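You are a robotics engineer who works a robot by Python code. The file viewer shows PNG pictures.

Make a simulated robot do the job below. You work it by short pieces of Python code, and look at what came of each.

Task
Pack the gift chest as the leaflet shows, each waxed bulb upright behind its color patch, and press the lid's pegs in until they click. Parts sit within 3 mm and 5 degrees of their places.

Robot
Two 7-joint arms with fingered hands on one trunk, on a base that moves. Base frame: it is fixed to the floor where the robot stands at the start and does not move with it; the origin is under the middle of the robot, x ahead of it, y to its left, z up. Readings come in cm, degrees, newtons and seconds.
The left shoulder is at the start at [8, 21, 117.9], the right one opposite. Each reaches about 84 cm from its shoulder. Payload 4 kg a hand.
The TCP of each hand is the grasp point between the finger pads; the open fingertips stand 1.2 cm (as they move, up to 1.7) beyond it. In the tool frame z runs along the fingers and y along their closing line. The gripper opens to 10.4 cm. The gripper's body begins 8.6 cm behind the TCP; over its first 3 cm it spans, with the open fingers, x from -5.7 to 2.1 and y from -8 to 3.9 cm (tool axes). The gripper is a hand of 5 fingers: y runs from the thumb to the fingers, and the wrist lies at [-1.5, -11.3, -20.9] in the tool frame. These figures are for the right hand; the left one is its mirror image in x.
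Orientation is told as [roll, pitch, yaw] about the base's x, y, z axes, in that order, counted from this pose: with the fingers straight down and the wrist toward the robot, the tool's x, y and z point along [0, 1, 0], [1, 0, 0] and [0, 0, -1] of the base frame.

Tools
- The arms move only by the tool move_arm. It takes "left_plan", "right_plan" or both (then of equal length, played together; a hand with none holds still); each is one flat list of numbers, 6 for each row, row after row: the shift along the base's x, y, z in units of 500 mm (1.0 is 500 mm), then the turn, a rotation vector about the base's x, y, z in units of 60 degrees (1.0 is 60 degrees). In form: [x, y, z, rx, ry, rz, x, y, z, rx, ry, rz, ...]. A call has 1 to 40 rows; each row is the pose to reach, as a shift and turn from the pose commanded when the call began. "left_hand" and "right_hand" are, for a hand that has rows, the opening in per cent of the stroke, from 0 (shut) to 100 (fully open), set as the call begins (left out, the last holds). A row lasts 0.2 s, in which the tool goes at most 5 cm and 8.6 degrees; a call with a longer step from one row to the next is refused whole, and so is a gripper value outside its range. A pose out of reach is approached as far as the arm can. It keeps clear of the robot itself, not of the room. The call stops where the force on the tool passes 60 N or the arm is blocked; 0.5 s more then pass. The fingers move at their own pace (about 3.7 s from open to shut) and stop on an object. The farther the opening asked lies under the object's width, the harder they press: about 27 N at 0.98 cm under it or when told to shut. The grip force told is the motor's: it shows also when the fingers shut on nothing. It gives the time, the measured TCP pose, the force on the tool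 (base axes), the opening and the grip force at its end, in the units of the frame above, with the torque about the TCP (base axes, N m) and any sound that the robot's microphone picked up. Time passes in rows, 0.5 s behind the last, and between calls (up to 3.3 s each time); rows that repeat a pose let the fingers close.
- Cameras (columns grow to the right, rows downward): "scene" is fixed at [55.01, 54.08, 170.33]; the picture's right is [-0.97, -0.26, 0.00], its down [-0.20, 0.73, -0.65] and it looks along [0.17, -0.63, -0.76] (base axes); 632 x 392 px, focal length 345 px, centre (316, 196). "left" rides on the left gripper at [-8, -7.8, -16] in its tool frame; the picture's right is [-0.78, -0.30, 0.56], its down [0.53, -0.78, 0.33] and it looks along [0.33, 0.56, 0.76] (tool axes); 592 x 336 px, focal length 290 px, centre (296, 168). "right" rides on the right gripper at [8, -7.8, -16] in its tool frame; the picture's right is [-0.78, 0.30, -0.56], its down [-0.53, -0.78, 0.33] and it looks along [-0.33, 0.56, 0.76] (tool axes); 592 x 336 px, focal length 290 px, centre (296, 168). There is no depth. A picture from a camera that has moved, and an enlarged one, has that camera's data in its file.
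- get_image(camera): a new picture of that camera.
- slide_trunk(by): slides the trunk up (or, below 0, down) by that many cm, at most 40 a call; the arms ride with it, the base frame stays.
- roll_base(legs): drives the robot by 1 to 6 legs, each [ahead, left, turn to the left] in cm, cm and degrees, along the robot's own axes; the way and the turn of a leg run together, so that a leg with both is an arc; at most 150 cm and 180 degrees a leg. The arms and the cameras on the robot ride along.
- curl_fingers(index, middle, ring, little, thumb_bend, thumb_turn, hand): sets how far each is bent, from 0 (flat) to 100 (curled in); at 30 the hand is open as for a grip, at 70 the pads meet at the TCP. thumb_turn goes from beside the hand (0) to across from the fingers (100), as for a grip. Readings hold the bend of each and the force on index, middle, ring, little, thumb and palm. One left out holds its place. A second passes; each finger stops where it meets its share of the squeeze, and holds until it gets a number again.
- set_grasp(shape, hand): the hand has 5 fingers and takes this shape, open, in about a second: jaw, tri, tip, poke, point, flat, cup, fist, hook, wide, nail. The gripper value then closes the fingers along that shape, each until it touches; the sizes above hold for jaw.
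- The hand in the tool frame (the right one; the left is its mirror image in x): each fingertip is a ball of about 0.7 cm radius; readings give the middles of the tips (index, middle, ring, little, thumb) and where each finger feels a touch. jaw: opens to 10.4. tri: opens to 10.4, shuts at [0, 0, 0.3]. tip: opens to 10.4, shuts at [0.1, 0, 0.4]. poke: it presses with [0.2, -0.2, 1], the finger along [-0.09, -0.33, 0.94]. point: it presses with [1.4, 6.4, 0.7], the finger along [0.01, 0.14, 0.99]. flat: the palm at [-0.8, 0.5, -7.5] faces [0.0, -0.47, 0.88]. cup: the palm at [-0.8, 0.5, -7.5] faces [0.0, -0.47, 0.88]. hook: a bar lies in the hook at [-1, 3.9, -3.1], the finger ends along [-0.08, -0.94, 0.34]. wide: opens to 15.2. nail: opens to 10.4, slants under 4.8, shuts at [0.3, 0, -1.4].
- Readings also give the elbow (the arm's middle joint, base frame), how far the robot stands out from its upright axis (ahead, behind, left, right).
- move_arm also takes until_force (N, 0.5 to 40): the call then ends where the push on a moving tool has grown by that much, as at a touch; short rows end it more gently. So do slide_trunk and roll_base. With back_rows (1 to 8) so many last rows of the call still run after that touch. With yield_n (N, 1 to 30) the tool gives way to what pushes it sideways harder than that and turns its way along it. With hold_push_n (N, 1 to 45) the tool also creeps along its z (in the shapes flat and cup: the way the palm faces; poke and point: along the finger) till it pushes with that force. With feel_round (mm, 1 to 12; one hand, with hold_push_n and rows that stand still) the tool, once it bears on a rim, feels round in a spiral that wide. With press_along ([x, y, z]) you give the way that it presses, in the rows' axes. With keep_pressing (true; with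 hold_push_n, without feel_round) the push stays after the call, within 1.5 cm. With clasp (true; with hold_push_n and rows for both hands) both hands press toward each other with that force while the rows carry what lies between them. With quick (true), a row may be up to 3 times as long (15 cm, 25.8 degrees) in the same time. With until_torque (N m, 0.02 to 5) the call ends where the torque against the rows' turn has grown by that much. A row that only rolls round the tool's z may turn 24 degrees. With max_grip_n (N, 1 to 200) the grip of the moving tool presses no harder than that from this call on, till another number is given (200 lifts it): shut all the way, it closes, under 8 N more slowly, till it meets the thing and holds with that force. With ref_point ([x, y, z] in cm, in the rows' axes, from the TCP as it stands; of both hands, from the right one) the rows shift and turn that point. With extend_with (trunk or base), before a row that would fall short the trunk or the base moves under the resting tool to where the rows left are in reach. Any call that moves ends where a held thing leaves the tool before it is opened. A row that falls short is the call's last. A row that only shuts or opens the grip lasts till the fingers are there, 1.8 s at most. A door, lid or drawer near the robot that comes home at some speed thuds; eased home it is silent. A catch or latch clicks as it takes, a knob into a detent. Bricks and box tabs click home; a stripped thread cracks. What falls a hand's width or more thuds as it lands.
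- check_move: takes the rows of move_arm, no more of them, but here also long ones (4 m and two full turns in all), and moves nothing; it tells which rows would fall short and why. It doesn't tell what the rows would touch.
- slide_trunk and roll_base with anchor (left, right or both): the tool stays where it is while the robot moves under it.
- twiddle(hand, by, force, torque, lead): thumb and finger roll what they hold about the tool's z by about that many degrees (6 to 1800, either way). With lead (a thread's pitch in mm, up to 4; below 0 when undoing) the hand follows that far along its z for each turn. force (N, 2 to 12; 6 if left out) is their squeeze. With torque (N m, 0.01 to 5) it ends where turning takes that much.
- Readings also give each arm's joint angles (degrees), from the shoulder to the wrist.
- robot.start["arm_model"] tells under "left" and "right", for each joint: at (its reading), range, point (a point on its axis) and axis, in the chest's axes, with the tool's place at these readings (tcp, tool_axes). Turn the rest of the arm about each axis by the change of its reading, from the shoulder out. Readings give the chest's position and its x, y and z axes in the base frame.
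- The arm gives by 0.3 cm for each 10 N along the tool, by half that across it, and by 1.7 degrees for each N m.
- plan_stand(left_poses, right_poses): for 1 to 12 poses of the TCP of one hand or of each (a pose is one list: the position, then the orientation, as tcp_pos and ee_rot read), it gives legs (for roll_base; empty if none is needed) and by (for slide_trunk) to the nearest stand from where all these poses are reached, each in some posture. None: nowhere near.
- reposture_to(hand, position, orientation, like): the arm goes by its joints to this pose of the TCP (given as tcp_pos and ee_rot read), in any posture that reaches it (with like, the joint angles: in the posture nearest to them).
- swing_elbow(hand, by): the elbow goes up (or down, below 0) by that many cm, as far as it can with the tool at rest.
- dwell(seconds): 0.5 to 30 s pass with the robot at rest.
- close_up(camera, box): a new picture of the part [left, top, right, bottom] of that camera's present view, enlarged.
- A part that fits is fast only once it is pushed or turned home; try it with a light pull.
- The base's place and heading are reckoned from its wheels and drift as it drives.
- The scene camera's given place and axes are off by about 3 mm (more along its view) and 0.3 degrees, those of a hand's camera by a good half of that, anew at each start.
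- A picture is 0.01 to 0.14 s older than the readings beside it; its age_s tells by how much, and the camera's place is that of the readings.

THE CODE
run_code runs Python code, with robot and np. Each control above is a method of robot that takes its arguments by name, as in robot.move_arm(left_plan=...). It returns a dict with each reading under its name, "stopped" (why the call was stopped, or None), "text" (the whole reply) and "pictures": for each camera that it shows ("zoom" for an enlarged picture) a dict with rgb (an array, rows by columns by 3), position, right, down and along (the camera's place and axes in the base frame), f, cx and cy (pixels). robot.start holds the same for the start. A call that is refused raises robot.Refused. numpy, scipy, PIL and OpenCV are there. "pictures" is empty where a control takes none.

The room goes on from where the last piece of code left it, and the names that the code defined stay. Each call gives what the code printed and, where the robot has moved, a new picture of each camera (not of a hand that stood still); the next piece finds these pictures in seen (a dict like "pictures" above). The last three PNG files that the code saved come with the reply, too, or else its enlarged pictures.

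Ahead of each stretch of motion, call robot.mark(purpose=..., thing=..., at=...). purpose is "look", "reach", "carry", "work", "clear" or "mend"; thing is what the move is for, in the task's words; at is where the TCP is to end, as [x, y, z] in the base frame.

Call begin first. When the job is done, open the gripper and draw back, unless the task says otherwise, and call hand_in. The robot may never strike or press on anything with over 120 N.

Request:
begin()

```text
The code runs in /workdir/runs/start0.
t: 0.0
left_tcp_pos: [50.96, -1.1, 113.09]
left_ee_rot: [0.1, 0.1, 0.2]
left_ft_force: [-0.1, -0.7, -0.9]
left_moment: [-0.01, -0.01, 0.04]
left_finger_gap: 10.34
left_finger_force: 0.2
left_shape: jaw
left_bend: [30.0, 30.0, 30.0, 30.0, 30.0, 97.0]
left_finger forces: [0.1, 0.1, 0.0, 0.0, 0.0, 0.0]
left_fingertips: [[-0.6, 5.83, 0.28], [1.14, 5.89, 0.45], [2.81, 6.03, 0.0], [4.26, 5.72, -1.9], [-0.04, -5.88, 0.21]]
left_joint angles: [-46.4, 71.8, 18.0, 87.1, -42.4, -115.4, 2.3]
left_elbow: [26.84, 0.14, 106.93]
right_tcp_pos: [43.17, -40.65, 116.76]
right_ee_rot: [0.1, 0.1, 0.0]
right_ft_force: [-0.5, 0.1, 0.8]
right_moment: [-0.01, -0.01, 0.0]
right_finger_gap: 10.35
right_finger_force: 0.1
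right_shape: jaw
right_bend: [30.0, 30.0, 30.0, 30.0, 30.0, 97.0]
right_finger forces: [0.0, 0.0, 0.0, 0.1, 0.1, 0.0]
right_fingertips: [[0.57, 5.83, 0.28], [-1.04, 5.9, 0.44], [-2.81, 5.95, 0.04], [-4.31, 5.69, -1.93], [-0.02, -5.88, 0.2]]
right_joint angles: [66.5, 80.6, -28.5, 95.9, 68.9, -115.4, 9.7]
right_elbow: [18.64, -48.29, 111.66]
trunk travel left (down, up): [-55.4, 28.6]
robot x, y, heading: [-0.27, -0.34, -0.2]
stands out: [58.6, 27.0, 29.9, 55.0]
chest position: [0.33, -0.27, 117.88]
chest axes: [[1.0, 0.0, -0.0024], [0.0, 1.0, 0.0018], [0.0024, -0.0018, 1.0]]
at 0 s; pictures: scene, right, left
```

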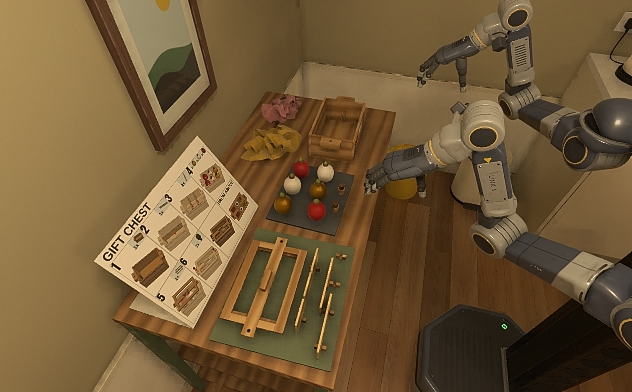

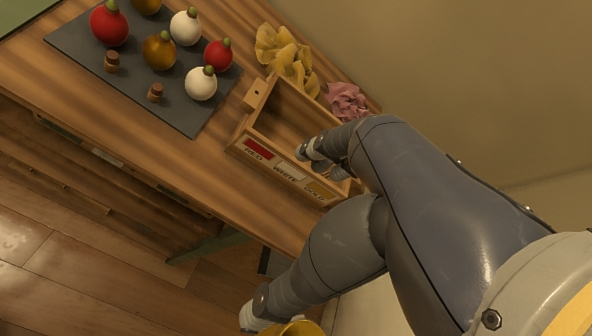

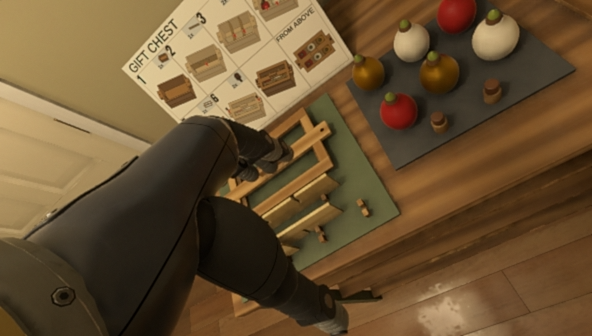

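```python
from PIL import Image
import json
def save(p,name,scale=1):
    im=Image.fromarray(np.asarray(p['rgb']).astype(np.uint8))
    if scale!=1: im=im.resize((int(im.width*scale),int(im.height*scale)),Image.LANCZOS)
    im.save(name)
def zoom(cam,box,name=None):
    r=robot.close_up(camera=cam,box=box)
    p=r['pictures']['zoom']
    if name: save(p,name)
    return p
z1=zoom('scene',[90,130,270,335],'a.png')
print(z1['rgb'].shape,{k:v for k,v in z1.items() if k!='rgb'})
z2=zoom('left',[115,0,365,140],'b.png')
print({k:v for k,v in robot.start.items() if k not in('pictures','text')})
for c,p in robot.start['pictures'].items(): print(c,{k:v for k,v in p.items() if k!='rgb'})
```

```text
(392, 632, 3) {'position': array([ 55.01,  54.08, 170.33]), 'right': array([-0.9659, -0.2589,  0.    ]), 'down': array([-0.1957,  0.7301, -0.6548]), 'along': array([ 0.1695, -0.6325, -0.7558]), 'f': 660.2, 'cx': 576.1, 'cy': 126.2, 'age_s': 0.05}
{'stopped': None, 't': 0.0, 'left_tcp_pos': [50.96, -1.1, 113.09], 'left_ee_rot': [0.1, 0.1, 0.2], 'left_ft_force': [-0.1, -0.7, -0.9], 'left_moment': [-0.01, -0.01, 0.04], 'left_finger_gap': 10.34, 'left_finger_force': 0.2, 'left_shape': 'jaw', 'left_bend': [30.0, 30.0, 30.0, 30.0, 30.0, 97.0], 'left_finger forces': [0.1, 0.1, 0.0, 0.0, 0.0, 0.0], 'left_fingertips': [[-0.6, 5.83, 0.28], [1.14, 5.89, 0.45], [2.81, 6.03, 0.0], [4.26, 5.72, -1.9], [-0.04, -5.88, 0.21]], 'left_joint angles': [-46.4, 71.8, 18.0, 87.1, -42.4, -115.4, 2.3], 'left_elbow': [26.84, 0.14, 106.93], 'right_tcp_pos': [43.17, -40.65, 116.76], 'right_ee_rot': [0.1, 0.1, 0.0], 'right_ft_force': [-0.5, 0.1, 0.8], 'right_moment': [-0.01, -0.01, 0.0], 'right_finger_gap': 10.35, 'right_finger_force': 0.1, 'right_shape': 'jaw', 'right_bend': [30.0, 30.0, 30.0, 30.0, 30.0, 97.0],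 'right_finger forces': [0.0, 0.0, 0.0, 0.1, 0.1, 0.0], 'right_fingertips': [[0.57, 5.83, 0.28], [-1.04, 5.9, 0.44], [-2.81, 5.95, 0.04], [-4.31, 5.69, -1.93], [-0.02, -5.88, 0.2]], 'right_joint angles': [66.5, 80.6, -28.5, 95.9, 68.9, -115.4, 9.7], 'right_elbow': [18.64, -48.29, 111.66], 'trunk travel left (down, up)': [-55.4, 28.6], 'robot x, y, heading': [-0.27, -0.34, -0.2], 'stands out': [58.6, 27.0, 29.9, 55.0], 'chest position': [0.33, -0.27, 117.88], 'chest axes': [[1.0, 0.0, -0.0024], [0.0, 1.0, 0.0018], [0.0024, -0.0018, 1.0]], 'arm_model': {'left': {'at': [-46.42, 71.8, 18.0, 87.13, -42.39, -115.43, 2.35], 'range': [[-107.0, 107.0], [-66.0, 124.0], [-147.0, 147.0], [2.0, 147.0], [-164.0, 164.0], [-115.0, 115.0], [-172.0, 172.0]], 'point': [[7.7, 21.22, 6.99], [7.71, 21.21, -0.01], [13.61, 15.01, -2.79], [26.53, 0.55, -11.1], [29.67, 1.59, -1.87], [39.02, 0.88, 16.24], [43.26, 0.86, 10.67]], 'axis': [[-0.0024, 0.0018, 1.0], [-0.7244, -0.6894, -0.0005], [-0.6556, 0.6887, 0.3094], [-0.6232, -0.725, 0.2933], [-0.4587, 0.035, -0.8879], [-0.0331, -0.9992, -0.0223], [-0.605, 0.0023, 0.7963]], 'slides': [False, False, False, False, False, False, False], 'tcp': [50.45, -0.68, -4.63], 'tool_axes': [[0.0005, 1.0, -0.0025], [1.0, -0.0005, 0.0039], [0.0039, -0.0025, -1.0]]}, 'right': {'at': [66.46, 80.6, -28.53, 95.9, 68.87, -115.39, 9.66], 'range': [[-107.0, 107.0], [-66.0, 124.0], [-147.0, 147.0], [2.0, 147.0], [-164.0, 164.0], [-115.0, 115.0], [-172.0, 172.0]], 'point': [[7.7, -20.78, 7.07], [7.71, -20.79, 0.07], [11.26, -28.93, -1.38], [18.56, -48.05, -6.49], [21.99, -44.79, 2.1], [31.17, -41.66, 20.04], [35.4, -41.67, 14.47]], 'axis': [[0.0024, -0.0018, -1.0], [-0.9168, -0.3993, -0.0015], [0.3943, -0.9048, -0.1607], [-0.7755, -0.4215, 0.4701], [0.4499, 0.1535, 0.8798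], [0.1336, -0.9856, 0.1036], [0.6048, -0.0017, -0.7964]], 'slides': [False, False, False, False, False, False, False], 'tcp': [42.59, -40.21, -0.84], 'tool_axes': [[0.0, 1.0, -0.0021], [1.0, 0.0, 0.0037], [0.0037, -0.0021, -1.0]]}}}
scene {'position': array([ 55.01,  54.08, 170.33]), 'right': array([-0.9659, -0.2589,  0.    ]), 'down': array([-0.1957,  0.7301, -0.6548]), 'along': array([ 0.1695, -0.6325, -0.7558]), 'f': 345.2, 'cx': 316.0, 'cy': 196.0, 'age_s': 0.05}
right {'position': array([ 35.37, -32.61, 132.76]), 'right': array([ 0.2955, -0.7779,  0.5545]), 'down': array([-0.7767, -0.5336, -0.3346]), 'along': array([ 0.5562, -0.3318, -0.762 ]), 'f': 290.4, 'cx': 296.0, 'cy': 168.0, 'age_s': 0.05}
left {'position': array([ 43.17,  -9.15, 129.04]), 'right': array([-0.2972, -0.7764, -0.5558]), 'down': array([-0.777 ,  0.5349, -0.3318]), 'along': array([ 0.5549,  0.3332, -0.7622]), 'f': 290.4, 'cx': 296.0, 'cy': 168.0, 'age_s': 0.047}
at 0 s; pictures: a.png, b.png
```

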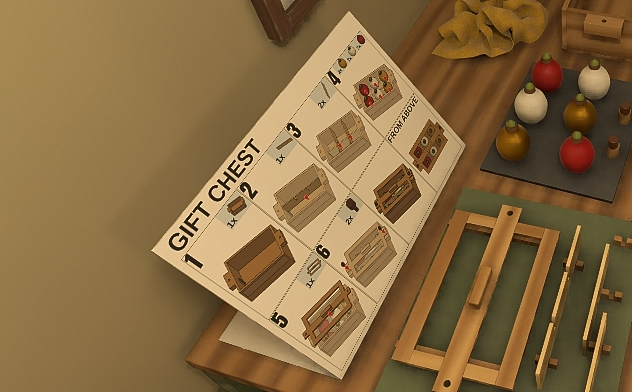

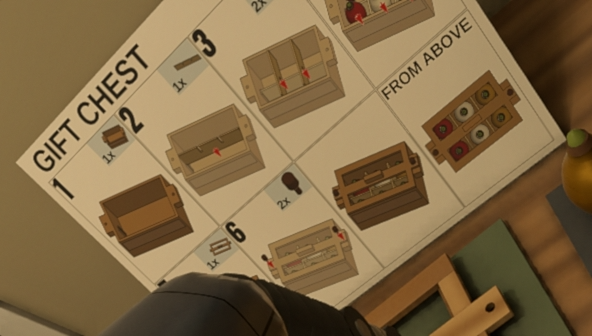

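```python
z=zoom('left',[175,35,245,90],'a.png')
z=zoom('left',[205,0,280,58],'b.png')
z=zoom('left',[285,20,345,80],'c.png')
```

```text
at 0 s; pictures: a.png, b.png, c.png
```

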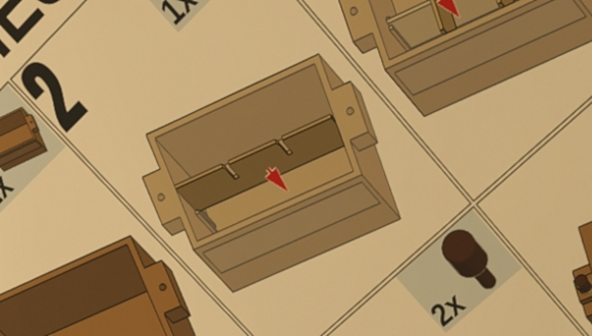

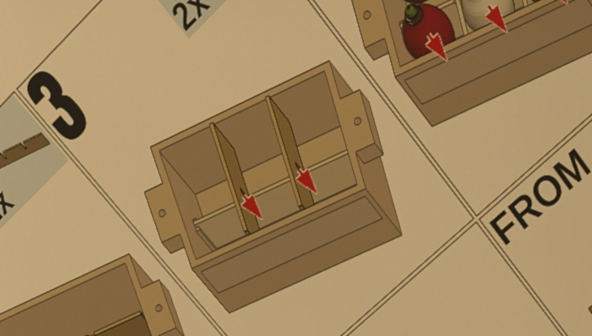

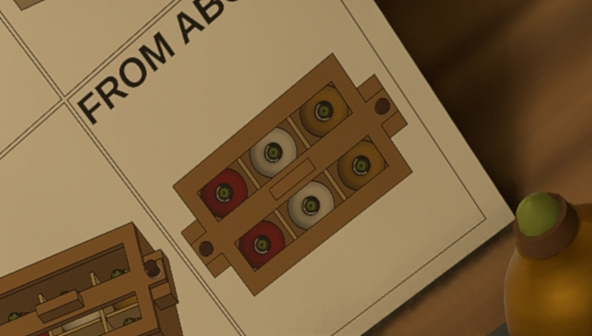

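```python
z=zoom('scene',[165,140,245,202],'a.png')
z=zoom('scene',[150,255,230,320],'b.png')
z=zoom('left',[215,50,305,135],'c.png')
```

```text
at 0 s; pictures: a.png, b.png, c.png
```

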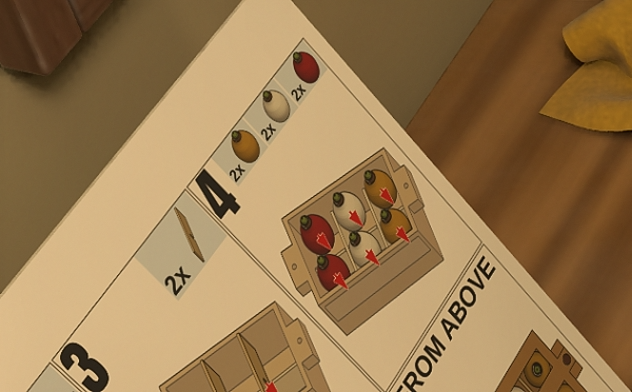

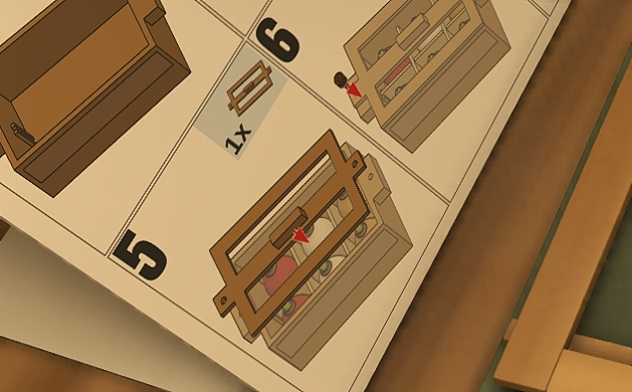

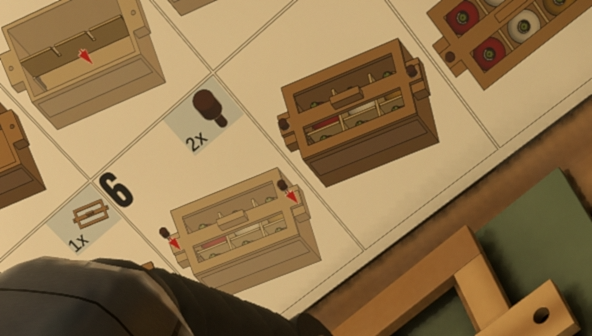

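```python
z=zoom('scene',[200,225,370,375],'a.png')
z=zoom('scene',[260,150,365,235],'b.png')
z=zoom('scene',[290,88,390,168],'c.png')
```

```text
at 0 s; pictures: a.png, b.png, c.png
```

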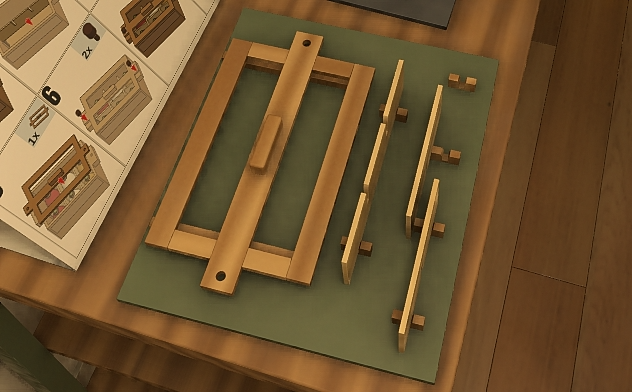

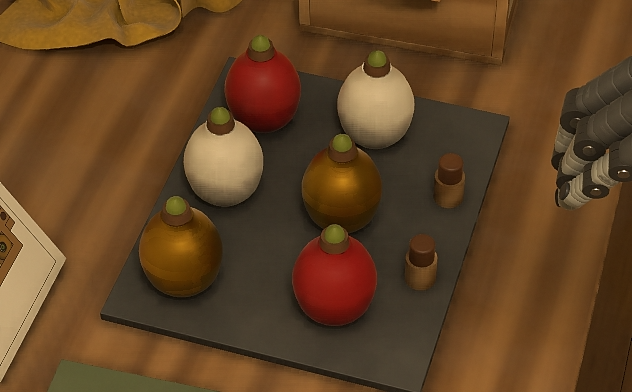

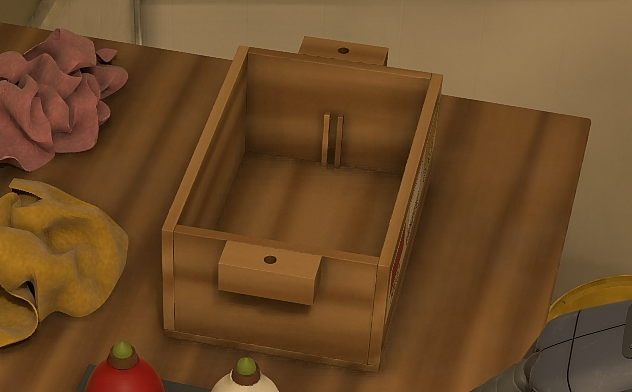

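```python
Z={}
Z['Rchest']=zoom('right',[205,65,385,215],'a.png')
Z['Lbulbs']=zoom('left',[330,0,585,175],'b.png')
Z['Ldiv']=zoom('left',[215,95,410,265],'c.png')
```

```text
at 0 s; pictures: a.png, b.png, c.png
```

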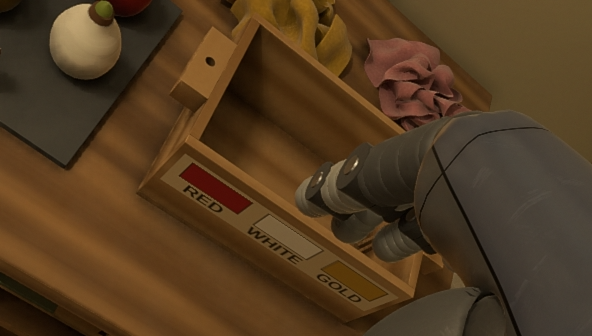

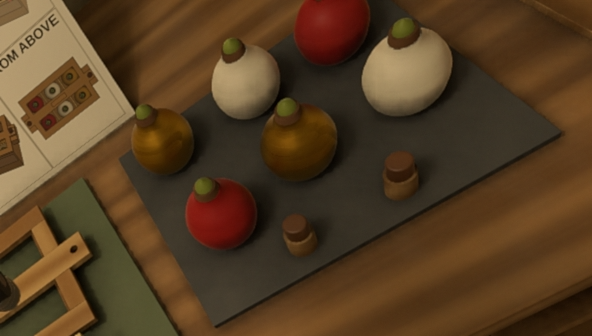

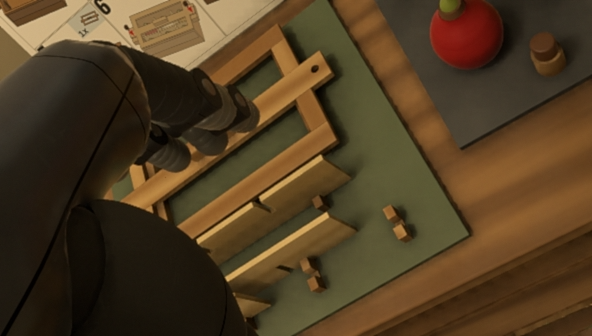

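```python
Z['Sdiv1']=zoom('scene',[270,240,375,305],'a.png')
Z['Sdiv2']=zoom('scene',[260,295,365,362],'b.png')
Z['Rbulbs']=zoom('right',[60,0,260,130],'c.png')
```

```text
at 0 s; pictures: a.png, b.png, c.png
```

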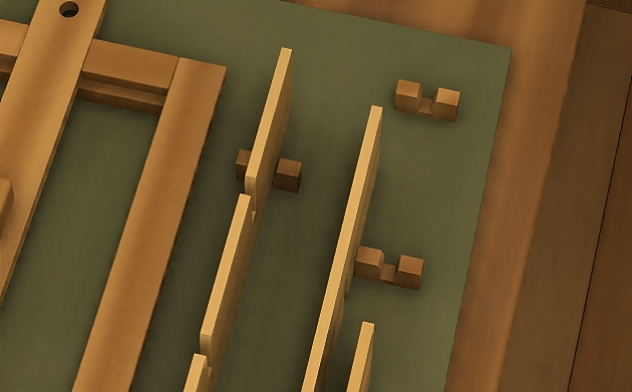

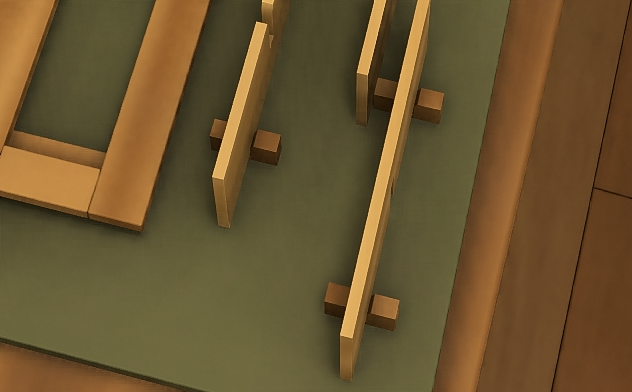

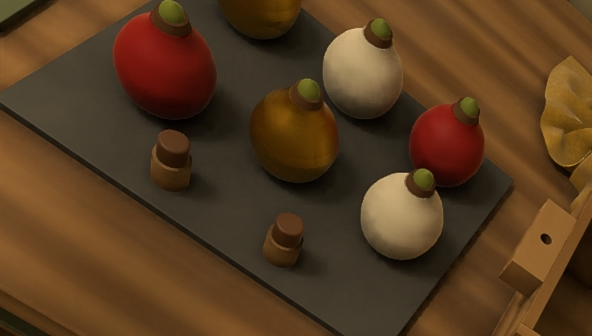

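```python
def ray(p,u,v):
    d=np.array(p['along'])+np.array(p['right'])*(u-p['cx'])/p['f']+np.array(p['down'])*(v-p['cy'])/p['f']
    return np.array(p['position'],float),d/np.linalg.norm(d)
def tri(*obs):
    A=np.zeros((3,3));b=np.zeros(3);R=[]
    for p,u,v in obs:
        o,d=ray(p,u,v);M=np.eye(3)-np.outer(d,d);A+=M;b+=M@o;R.append((o,M))
    X=np.linalg.solve(A,b)
    return np.round(X,2),[round(float(np.linalg.norm(M@(X-o))),2) for o,M in R]
def onz(p,u,v,z):
    o,d=ray(p,u,v);return np.round(o+d*(z-o[2])/d[2],2)
def proj(p,X):
    q=np.array(X,float)-np.array(p['position']);w=q@np.array(p['along'])
    return np.array([p['cx']+p['f']*(q@np.array(p['right']))/w,p['cy']+p['f']*(q@np.array(p['down']))/w]).T
Z['Sbulbs']=zoom('scene',[260,150,365,235])
Z['Schest']=zoom('scene',[290,88,390,168])
Z['Smat']=zoom('scene',[200,225,370,375])
S,L,R=Z['Sbulbs'],Z['Lbulbs'],Z['Rbulbs']
print('red1 tip',tri((S,334,234),(L,205,186),(R,171,12)))
print('gold1 tip',tri((S,342,143),(L,287,107),(R,308,90)))
print('white1 tip',tri((S,377,59),(L,404,27),(R,423,179)))
print('white2 tip',tri((S,220,116),(L,232,47),(R,380,28)))
print('red2 tip',tri((S,260,44),(R,469,106)))
print('gold2 tip',tri((S,176,205),(L,144,112)))
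print('peg1',tri((S,422,244),(L,295,223),(R,172,141)))
print('peg2',tri((S,451,162),(L,399,162),(R,289,223)))
print('mat corner',tri((S,509,117),(L,562,131)))
print('mat corner',tri((S,101,316),(L,119,159)))
print('mat corner',tri((S,232,58),(R,513,180)))
print('chest hole near',tri((Z['Schest'],270,259),(Z['Rchest'],210,61)))
print('chest top corner near-robot',tri((Z['Schest'],391,265),(Z['Rchest'],186,141)))
print('chest top corner near-far',tri((Z['Schest'],163,230),(Z['Rchest'],251,12)))
print('chest top corner far-robot',tri((Z['Schest'],443,75),(Z['Rchest'],413,297)))
print('chest bot corner',tri((Z['Schest'],379,371),(Z['Rchest'],137,193)))
print('lid hole',tri((Z['Smat'],306,43),(Z['Ldiv'],315,69)))
print('green mat corner',tri((Z['Smat'],498,58),(Z['Ldiv'],470,234)))
print('long top',tri((Z['Sdiv1'],287,49),(Z['Ldiv'],321,156)))
print('short top',tri((Z['Sdiv1'],377,107),(Z['Ldiv'],327,213)))
```

```text
red1 tip (array([ 72.44, -11.35,  90.1 ]), [0.09, 0.08, 0.04])
gold1 tip (array([ 74.06, -19.48,  90.11]), [0.12, 0.15, 0.04])
white1 tip (array([ 73.75, -28.32,  90.13]), [0.16, 0.21, 0.05])
white2 tip (array([ 83.03, -19.77,  90.13]), [0.13, 0.09, 0.04])
red2 tip (array([ 82.44, -27.63,  90.03]), [0.09, 0.09])
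gold2 tip (array([ 83.29, -10.97,  90.22]), [0.09, 0.09])
peg1 (array([ 67.2 , -15.18,  86.27]), [0.1, 0.15, 0.06])
peg2 (array([ 66.9 , -23.17,  86.29]), [0.09, 0.09, 0.04])
mat corner (array([ 64.21, -32.79,  82.16]), [0.15, 0.15])
mat corner (array([87.89, -6.38, 82.38]), [0.2, 0.2])
mat corner (array([ 86.79, -33.33,  82.38]), [0.15, 0.15])
chest hole near (array([ 74.27, -37.3 ,  92.1 ]), [0.06, 0.06])
chest top corner near-robot (array([ 65.85, -38.76,  92.23]), [0.09, 0.09])
chest top corner near-far (array([ 82.39, -38.3 ,  92.08]), [0.06, 0.06])
chest top corner far-robot (array([ 66.21, -63.12,  91.93]), [0.1, 0.1])
chest bot corner (array([ 65.87, -38.84,  81.8 ]), [0.07, 0.07])
lid hole (array([79.62,  2.05, 84.52]), [0.04, 0.04])
green mat corner (array([58.26, -2.87, 82.46]), [0.09, 0.09])
long top (array([68.04,  3.93, 88.59]), [0.1, 0.1])
short top (array([63.38,  5.6 , 88.17]), [0.09, 0.09])
at 0 s; pictures: 019_zoom.png, 020_zoom.png, 021_zoom.png
```

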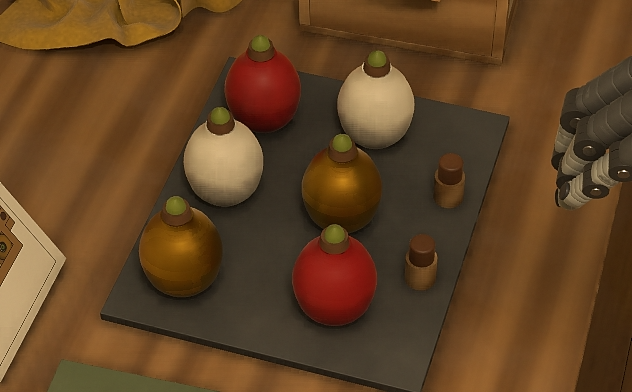

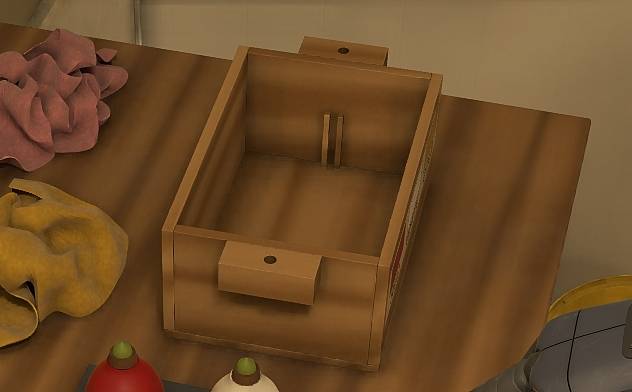

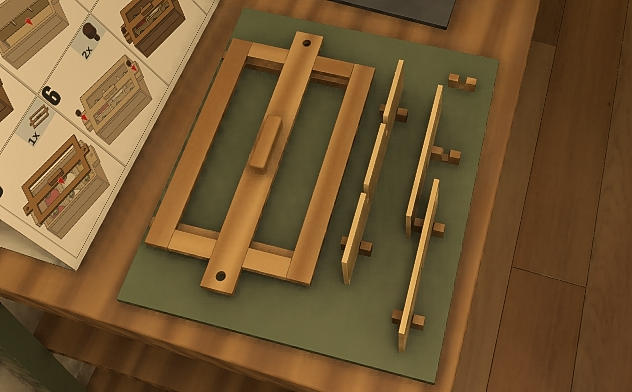

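```python
D1,D2=Z['Sdiv1'],Z['Sdiv2']
for n,(p,u,v,z) in dict(long_far_top=(D1,287,49,88.4),long_near_top=(D2,218,179,88.4),long_near_bot=(D2,224,227,82.7),
  slot1a=(D1,251,178,88.4),slot1b=(D1,245,195,88.4),slot2a=(D1,206,336,88.4),slot2b=(D1,200,355,88.4),
  s1_far_top=(D1,377,107,88.1),s1_near_top=(D2,362,73,88.1),s1_near_bot=(D2,362,124,82.3),
  s2_far_top=(D1,368,323,88.4),s2_near_top=(D2,346,337,88.4),s2_near_bot=(D2,346,380,82.7),
  h1=(D1,426,104,82.8),h2=(D1,388,271,82.8)).items():
    print(n,onz(p,u,v,z))
M=Z['Smat']
for n,(u,v,z) in dict(hole1=(306,43,84.5),hole2=(221,276,84.5),c1=(232,38,84),c2=(375,68,84),c3=(309,284,84),c4=(145,242,84),hd1=(274,116,86.5),hd2=(257,168,86.5)).items(): print(n,onz(M,u,v,z))
Z['Slid']=zoom('scene',[235,255,305,300],'a.png')
Z['Slid2']=zoom('scene',[210,290,300,345],'b.png')
Z['Ldiv2']=zoom('left',[275,160,375,250],'c.png')
```

```text
long_far_top [67.98  3.88 88.4 ]
long_near_top [67.5 26.  88.4]
long_near_bot [67.52 25.93 82.7 ]
slot1a [67.81 10.72 88.4 ]
slot1b [67.84 11.59 88.4 ]
slot2a [67.66 18.3  88.4 ]
slot2b [67.67 19.17 88.4 ]
s1_far_top [63.3   5.61 88.1 ]
s1_near_top [63.01 20.07 88.1 ]
s1_near_bot [62.99 19.93 82.3 ]
s2_far_top [61.26 15.99 88.4 ]
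s2_near_top [60.94 30.53 88.4 ]
s2_near_bot [60.93 30.5  82.7 ]
h1 [61.59  1.72 82.8 ]
h2 [61.39 10.7  82.8 ]
hole1 [79.59  2.07 84.5 ]
hole2 [78.92 28.84 84.5 ]
c1 [88.11  3.31 84.  ]
c2 [71.26  2.91 84.  ]
c3 [70.77 27.25 84.  ]
c4 [87.42 27.56 84.  ]
hd1 [79.32 12.68 86.5 ]
hd2 [78.96 18.58 86.5 ]
at 0 s; pictures: a.png, b.png, c.png
```

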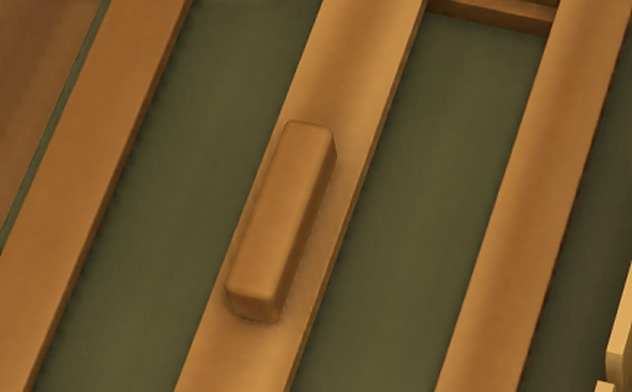

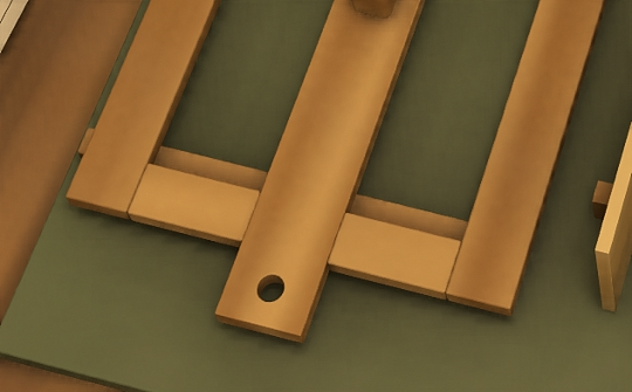

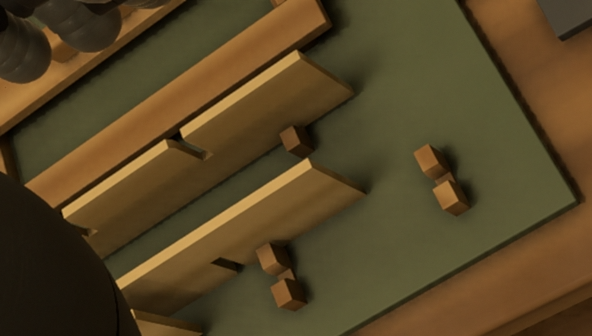

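```python
Z['Sch2']=zoom('scene',[315,93,375,130],'a.png')
Z['Lpeg']=zoom('left',[420,70,515,140],'b.png')
z=zoom('scene',[170,262,212,312],'c.png')
```

```text
at 0 s; pictures: a.png, b.png, c.png
```

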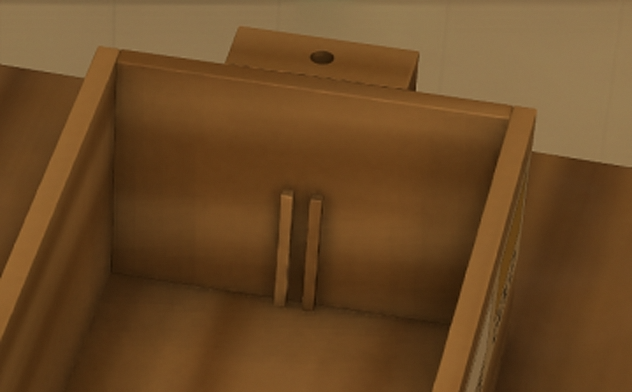

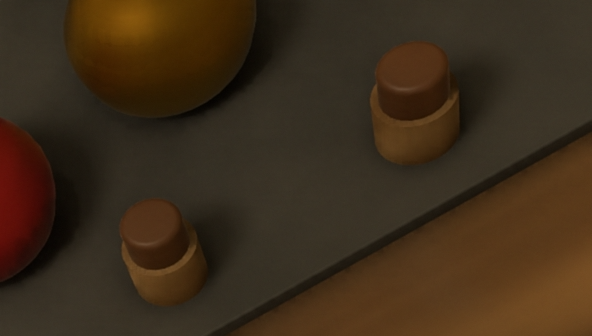

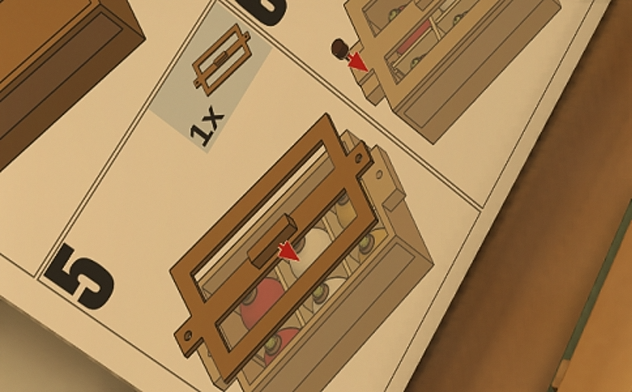

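```python
S0=robot.start['pictures']['scene']
for z in (0,15,25): print(z,onz(S0,420,335,z),onz(S0,418,385,z),onz(S0,460,306,z))
print('table edge',onz(S0,395,113,82),onz(S0,333,389,82))
poses=[[67.7,15,87.5,0,0,1.2],[61.1,23.3,87.5,0,0,1.2],[61.1,23.3,101,0,0,1.2],[79.2,15.5,86,0,0,1.2],[74.3,-50.7,87.5,0,0,1.2],[74.3,-50.7,102,0,0,1.2],
 [74.8,-64,96,0,0,0],[83.3,-11,89,0,0,0],[78,-58.3,90,0,0,0]]
for yaw in (-88.8,91.2):
    r=robot.plan_stand(right_poses=poses+[[74.3,-54.5,87.5,0,0,yaw],[74.3,-46.9,101,0,0,yaw]])
    print(yaw,r['text'])
r=robot.plan_stand(right_poses=poses);print(r['text'])
```

```text
0 [ 21.54 -15.51   0.  ] [20.91  6.81  0.  ] [  2.77 -35.61   0.  ]
15 [24.49 -9.38 15.  ] [23.92 10.97 15.  ] [  7.37 -27.71  15.  ]
25 [26.46 -5.3  25.  ] [25.92 13.75 25.  ] [ 10.44 -22.45  25.  ]
table edge [ 54.35 -73.95  82.  ] [56.   35.42 82.  ]
-88.8 legs: [[22.5, -7.5, 0.0], [0.0, 0.0, 30.0]]
by: 10.0
91.2 legs: [[22.5, -22.5, 0.0], [0.0, 0.0, 60.0]]
by: 10.0
legs: [[22.5, -7.5, 0.0], [0.0, 0.0, 30.0]]
by: 10.0
at 0 s; pictures: scene
```

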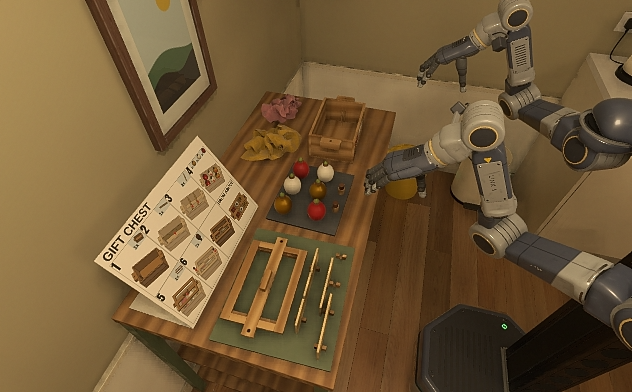

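```python
from scipy.spatial.transform import Rotation as Rot
from scipy.optimize import least_squares
AM=robot.start['arm_model']
R0=np.array([[0,1,0],[1,0,0],[0,0,-1]],float).T
def Rtool(rpy): return Rot.from_euler('xyz',rpy,degrees=True).as_matrix()@R0
def fk(hand,q,allp=False):
    m=AM[hand];Rr=np.eye(3);t=np.zeros(3);P=[]
    for i in range(7):
        a=np.array(m['axis'][i]);a=a/np.linalg.norm(a);p=np.array(m['point'][i])
        P.append(Rr@p+t)
        th=np.radians(q[i]-m['at'][i]);K=np.array([[0,-a[2],a[1]],[a[2],0,-a[0]],[-a[1],a[0],0]])
        Ri=np.eye(3)+np.sin(th)*K+(1-np.cos(th))*K@K
        t=t+Rr@(p-Ri@p);Rr=Rr@Ri
    pos=Rr@np.array(m['tcp'])+t;Rt=Rr@np.array(m['tool_axes']).T
    return (pos,Rt,P) if allp else (pos,Rt)
def ik(hand,pos,rpy,stand,q0=None):
    bx,by,hd,cz=stand;Rb=Rot.from_euler('z',hd,degrees=True).as_matrix()
    p=Rb.T@(np.array(pos)-np.array([bx+0.6,by,cz]));Rt=Rb.T@Rtool(rpy)
    rg=np.array(AM[hand]['range']);mid=rg.mean(1);hw=(rg[:,1]-rg[:,0])/2
    def f(q):
        a,b=fk(hand,q)
        return np.r_[a-p,20*Rot.from_matrix(b@Rt.T).as_rotvec(),0.3*((q-mid)/hw)**3]
    if q0 is None:q0=AM[hand]['at']
    s=least_squares(f,np.clip(q0,rg[:,0]+1,rg[:,1]-1),bounds=(rg[:,0],rg[:,1]),max_nfev=60)
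    return s.x,np.linalg.norm(s.fun[:6]),np.min(hw-abs(s.x-mid))
allp=poses+[[74.3,-54.5,87.5,0,0,-88.8],[74.3,-46.9,101,0,0,-88.8],[74.3,-54.5,87.5,0,0,91.2],[74.3,-46.9,101,0,0,91.2]]
for st in [(22,0,0,128),(25,-5,10,128),(22.5,-7.5,30,128)]:
    print(st)
    for p in allp:
        q,e,m=ik('right',p[:3],p[3:],st);print('  ',p,np.round(q),round(e,2),round(m))
```

```text
(22, 0, 0, 128)
   [67.7, 15, 87.5, 0, 0, 1.2] [-30.  35. -39.  69. -12. -81.  65.] 0.0 34
   [61.1, 23.3, 87.5, 0, 0, 1.2] [-42.  45. -48.  58.  -4. -85.  81.] 0.0 30
   [61.1, 23.3, 101, 0, 0, 1.2] [-30.  84. -94.  69.  49. -91. 101.] 0.0 24
   [79.2, 15.5, 86, 0, 0, 1.2] [-29.  52. -40.  39.  -2. -63.  61.] 0.0 37
   [74.3, -50.7, 87.5, 0, 0, 1.2] [ 51.  36. -12.  61.  32. -69. -44.] 0.0 46
   [74.3, -50.7, 102, 0, 0, 1.2] [ 70.  56. -46.  73.  54. -78. -21.] 0.0 37
   [74.8, -64, 96, 0, 0, 0] [ 58.  64. -17.  31.  45. -70. -54.] 0.0 29
   [83.3, -11, 89, 0, 0, 0] [ 21.  41. -56.  72.  13. -65.  35.] 0.0 50
   [78, -58.3, 90, 0, 0, 0] [ 51.  55. -13.  35.  38. -64. -50.] 0.0 33
   [74.3, -54.5, 87.5, 0, 0, -88.8] [ 29.  41.  -3.  54. -31. -77.  64.] 0.0 38
   [74.3, -46.9, 101, 0, 0, -88.8] [ 10.  45.  15.  75. -45. -98.  51.] 0.02 17
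   [74.3, -54.5, 87.5, 0, 0, 91.2] [  45.   72.  -33.    2.   58.  -91. -138.] 4.62 0
   [74.3, -46.9, 101, 0, 0, 91.2] [  44.   82.  -66.   11.   95. -107. -122.] 0.04 8
(25, -5, 10, 128)
   [67.7, 15, 87.5, 0, 0, 1.2] [-27.  35. -43.  71. -12. -88.  74.] 0.0 27
   [61.1, 23.3, 87.5, 0, 0, 1.2] [-42.  48. -50.  55.  -2. -89.  90.] 0.0 26
   [61.1, 23.3, 101, 0, 0, 1.2] [-31.  86. -97.  67.  54. -93. 108.] 0.0 22
   [79.2, 15.5, 86, 0, 0, 1.2] [-22.  49. -49.  47.   0. -71.  71.] 0.0 44
   [74.3, -50.7, 87.5, 0, 0, 1.2] [ 51.  23.   9.  80.  25. -79. -50.] 0.0 36
   [74.3, -50.7, 102, 0, 0, 1.2] [ 73.  38. -22.  92.  38. -95. -28.] 0.0 20
   [74.8, -64, 96, 0, 0, 0] [ 63.  48.   7.  58.  26. -86. -57.] 0.0 29
   [83.3, -11, 89, 0, 0, 0] [ 21.  25. -40.  86.  -2. -73.  31.] 0.0 42
   [78, -58.3, 90, 0, 0, 0] [ 55.  39.  10.  61.  23. -78. -54.] 0.0 37
   [74.3, -54.5, 87.5, 0, 0, -88.8] [ 49.  27. -16.  75. -26. -85.  64.] 0.01 30
   [74.3, -46.9, 101, 0, 0, -88.8] [  73.   92. -105.   94.   59.  -94.  122.] 0.0 21
   [74.3, -54.5, 87.5, 0, 0, 91.2] [  57.   70.  -41.    2.   65.  -99. -139.] 0.38 0
   [74.3, -46.9, 101, 0, 0, 91.2] [  77.   80.  -84.   51.  114.  -99. -105.] 0.0 16
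(22.5, -7.5, 30, 128)
   [67.7, 15, 87.5, 0, 0, 1.2] [  7.  37. -67.  80.  -3. -93.  85.] 0.01 22
   [61.1, 23.3, 87.5, 0, 0, 1.2] [-19.  43. -54.  65.  -3. -95.  92.] 0.01 20
   [61.1, 23.3, 101, 0, 0, 1.2] [ -10.   89. -101.   76.   59.  -95.  117.] 0.0 20
   [79.2, 15.5, 86, 0, 0, 1.2] [ -0.  39. -42.  61.  -9. -77.  68.] 0.0 38
   [74.3, -50.7, 87.5, 0, 0, 1.2] [ 56.  26.  39.  81.  17. -86. -64.] 0.0 29
   [74.3, -50.7, 102, 0, 0, 1.2] [  73.   37.   15.   92.   23. -106.  -47.] 0.0 9
   [74.8, -64, 96, 0, 0, 0] [ 70.  57.  49.  57.  -4. -92. -77.] 0.0 23
   [83.3, -11, 89, 0, 0, 0] [ 31.  15. -21.  95.  -7. -74.  20.] 0.0 41
   [78, -58.3, 90, 0, 0, 0] [ 59.  48.  54.  62.  -1. -84. -75.] 0.0 31
   [74.3, -54.5, 87.5, 0, 0, -88.8] [ 43.  26.  30.  79. -39. -76.  47.] 0.0 39
   [74.3, -46.9, 101, 0, 0, -88.8] [ 29.  34.  33.  99. -50. -99.  37.] 0.01 16
   [74.3, -54.5, 87.5, 0, 0, 91.2] [  82.   70.  -39.    2.   61. -101. -143.] 0.17 0
   [74.3, -46.9, 101, 0, 0, 91.2] [ 103.   80.  -85.   54.  114. -100. -107.] 0.01 4
at 0 s; pictures: none, as the robot has not moved
```

```python
import time,cv2
SZ={'scene':(632,392),'right':(592,336),'left':(592,336)}
def hires(cam,box,k=4):
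    W,H=SZ[cam];w,h=W//k,H//k
    nx=int(np.ceil((box[2]-box[0])/w));ny=int(np.ceil((box[3]-box[1])/h))
    x0=int(max(0,min(box[0],W-nx*w)));y0=int(max(0,min(box[1],H-ny*h)))
    im=np.zeros((ny*H,nx*W,3),np.uint8);P=None
    for j in range(ny):
        for i in range(nx):
            p=zoom(cam,[x0+i*w,y0+j*h,x0+(i+1)*w,y0+(j+1)*h])
            im[j*H:(j+1)*H,i*W:(i+1)*W]=p['rgb']
            if P is None:P=dict(p)
    P['rgb']=im;P['cam']=cam;return P
def bright(im,g=0.7):
    return (255*(im/255.)**g).astype(np.uint8)
t=time.time()
H={}
H['S_chest0']=hires('scene',[305,90,380,165],8)
H['R_chest0']=hires('right',[220,68,365,215],8)
print(time.time()-t,H['S_chest0']['rgb'].shape,H['R_chest0']['rgb'].shape,H['S_chest0']['f'],H['S_chest0']['cx'],H['S_chest0']['cy'])
Image.fromarray(bright(H['S_chest0']['rgb'])).save('a.png');Image.fromarray(bright(H['R_chest0']['rgb'])).save('b.png')
print('bucket',onz(S0,402,160,25),onz(S0,402,195,0))
```

```text
5.12077784538269 (784, 632, 3) (1344, 1184, 3) 2762.0 88.0 848.0
bucket [  44.29 -109.35   25.  ] [  39.07 -103.87    0.  ]
at 0 s; pictures: a.png, b.png
```

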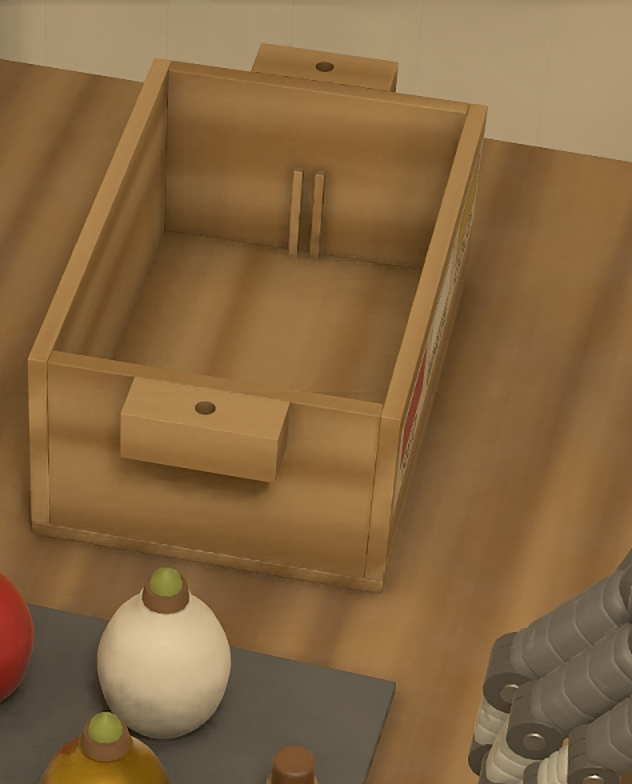

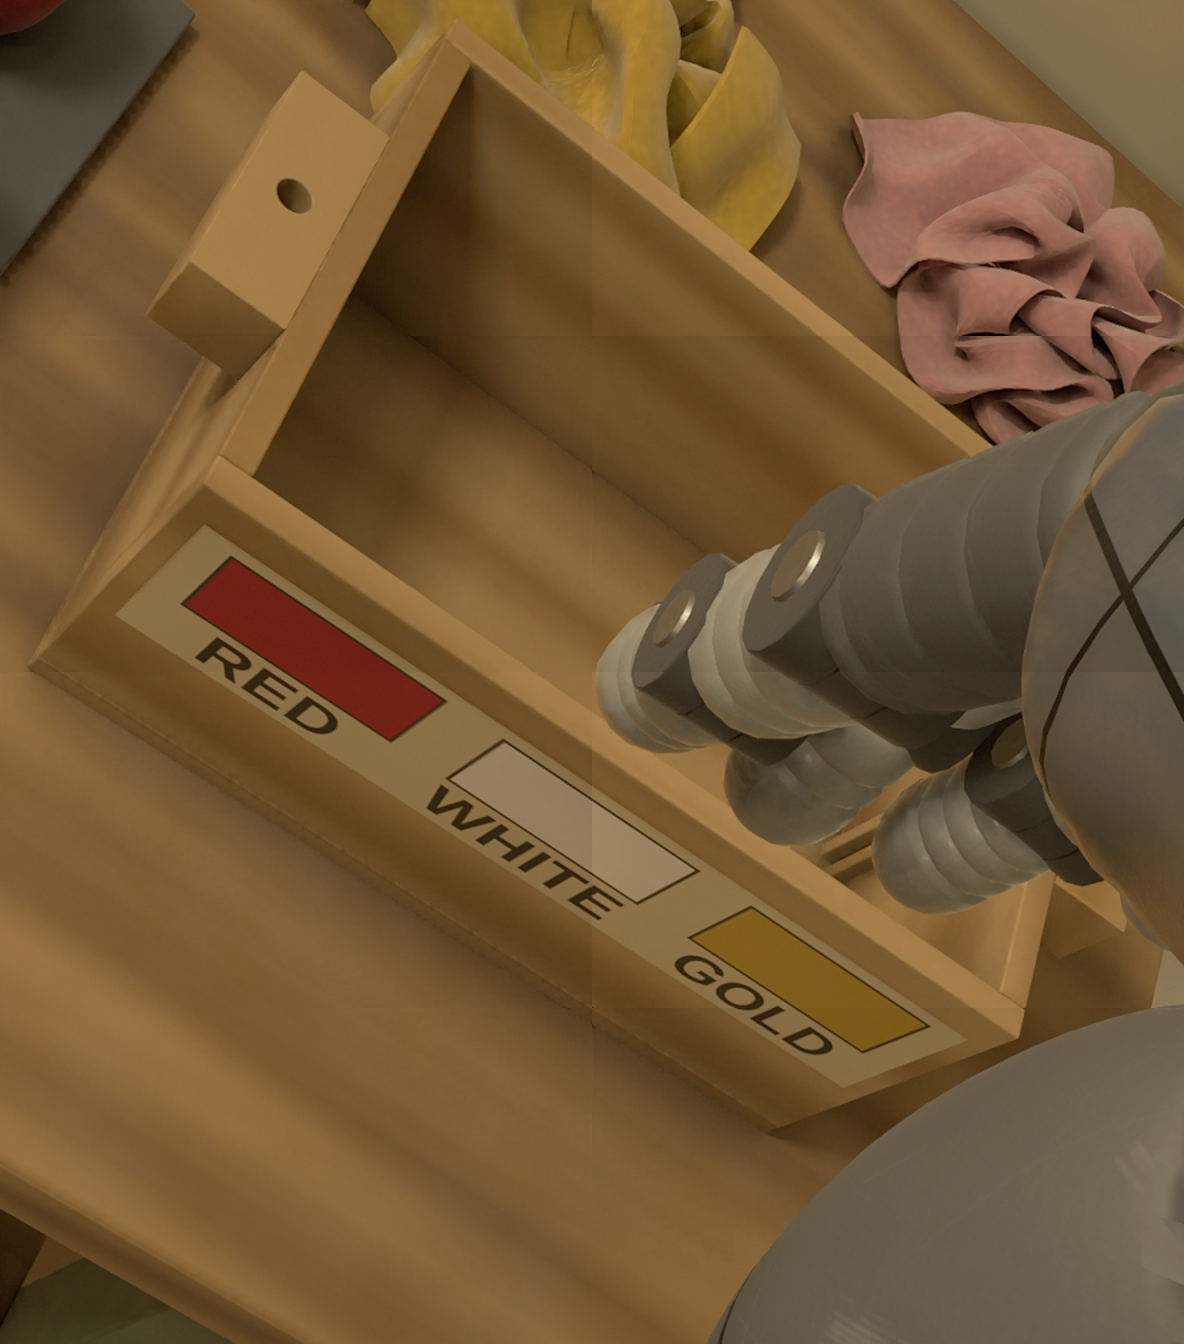

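```python
s,r=H['S_chest0'],H['R_chest0']
pts=dict(hole=((205,408),(294,196)),c_nr=((396,419),(206,484)),c_nf=((28,358),(456,20)),c_fr=((488,106),(1020,1037)),in_nr=((383,404),(253,475)),in_nf=((52,350),(472,66)),in_fr=((466,113),(998,990)),
 lug1=((122,413),(302,71)),lug2=((279,437),(188,263)),lug2b=((275,482),(147,315)),bot=((382,591),(29,667)))
for n,(a,b) in pts.items(): print(n,tri((s,*a),(r,*b)),onz(s,*a,92.1),onz(r,*b,92.1))
for n,(a,z) in dict(farhole=((324,67),92.1),c_ff=((154,59),92.1),in_ff=((168,69),92.1),floor_ff=((165,229),82.7),g1b=((293,254),82.7),g2b=((315,257),82.7),g1t=((297,172),87.2),g2t=((320,175),87.2)).items(): print(n,onz(s,*a,z))
H['S_bulbs0']=hires('scene',[268,155,352,228],8)
H['S_mat0']=hires('scene',[215,232,345,362],8)
H['R_bulbs0']=hires('right',[88,0,236,105],8)
H['L_bulbs0']=hires('left',[348,0,522,135],8)
H['L_mat0']=hires('left',[240,105,380,250],8)
Image.fromarray(bright(H['S_mat0']['rgb'])).save('a.png');Image.fromarray(bright(H['R_bulbs0']['rgb'])).save('b.png');Image.fromarray(bright(H['S_bulbs0']['rgb'])).save('c.png')
```

```text
hole (array([ 74.28, -37.34,  92.02]), [0.08, 0.08]) [ 74.19 -37.15  92.1 ] [ 74.31 -37.38  92.1 ]
c_nr (array([ 66.08, -38.87,  91.87]), [0.02, 0.02]) [ 66.04 -38.58  92.1 ] [ 65.93 -38.85  92.1 ]
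c_nf (array([ 82.64, -38.61,  92.03]), [0.07, 0.07]) [ 82.55 -38.43  92.1 ] [ 82.65 -38.64  92.1 ]
c_fr (array([ 66.19, -63.14,  91.97]), [0.12, 0.12]) [ 66.1  -62.77  92.1 ] [ 66.22 -63.15  92.1 ]
in_nr (array([ 66.84, -39.61,  92.01]), [0.08, 0.08]) [ 66.77 -39.42  92.1 ] [ 66.87 -39.64  92.1 ]
in_nf (array([ 81.79, -39.55,  91.91]), [0.07, 0.07]) [ 81.68 -39.24  92.1 ] [ 81.67 -39.56  92.1 ]
in_fr (array([ 67.09, -62.22,  91.95]), [0.06, 0.06]) [ 67.03 -61.91  92.1 ] [ 67.04 -62.16  92.1 ]
lug1 (array([ 77.67, -36.02,  92.08]), [0.08, 0.08]) [ 77.6 -35.9  92.1] [ 77.75 -36.06  92.1 ]
lug2 (array([ 70.68, -36.11,  92.11]), [0.02, 0.02]) [ 70.67 -36.11  92.1 ] [ 70.72 -36.12  92.1 ]
lug2b (array([ 70.77, -36.12,  89.6 ]), [0.08, 0.08]) [ 70.22 -33.24  92.1 ] [ 68.81 -35.96  92.1 ]
bot (array([ 65.87, -38.81,  81.7 ]), [0.04, 0.04]) [ 64.57 -27.88  92.1 ] [ 59.69 -37.57  92.1 ]
farhole [ 74.52 -63.96  92.1 ]
c_ff [ 82.84 -62.46  92.1 ]
in_ff [ 81.96 -61.79  92.1 ]
floor_ff [ 81.83 -61.5   82.7 ]
g1b [ 74.94 -61.16  82.7 ]
g2b [ 73.8  -61.21  82.7 ]
g1t [ 75.15 -61.89  87.2 ]
g2t [ 73.98 -61.94  87.2 ]
at 0 s; pictures: a.png, b.png, c.png
```

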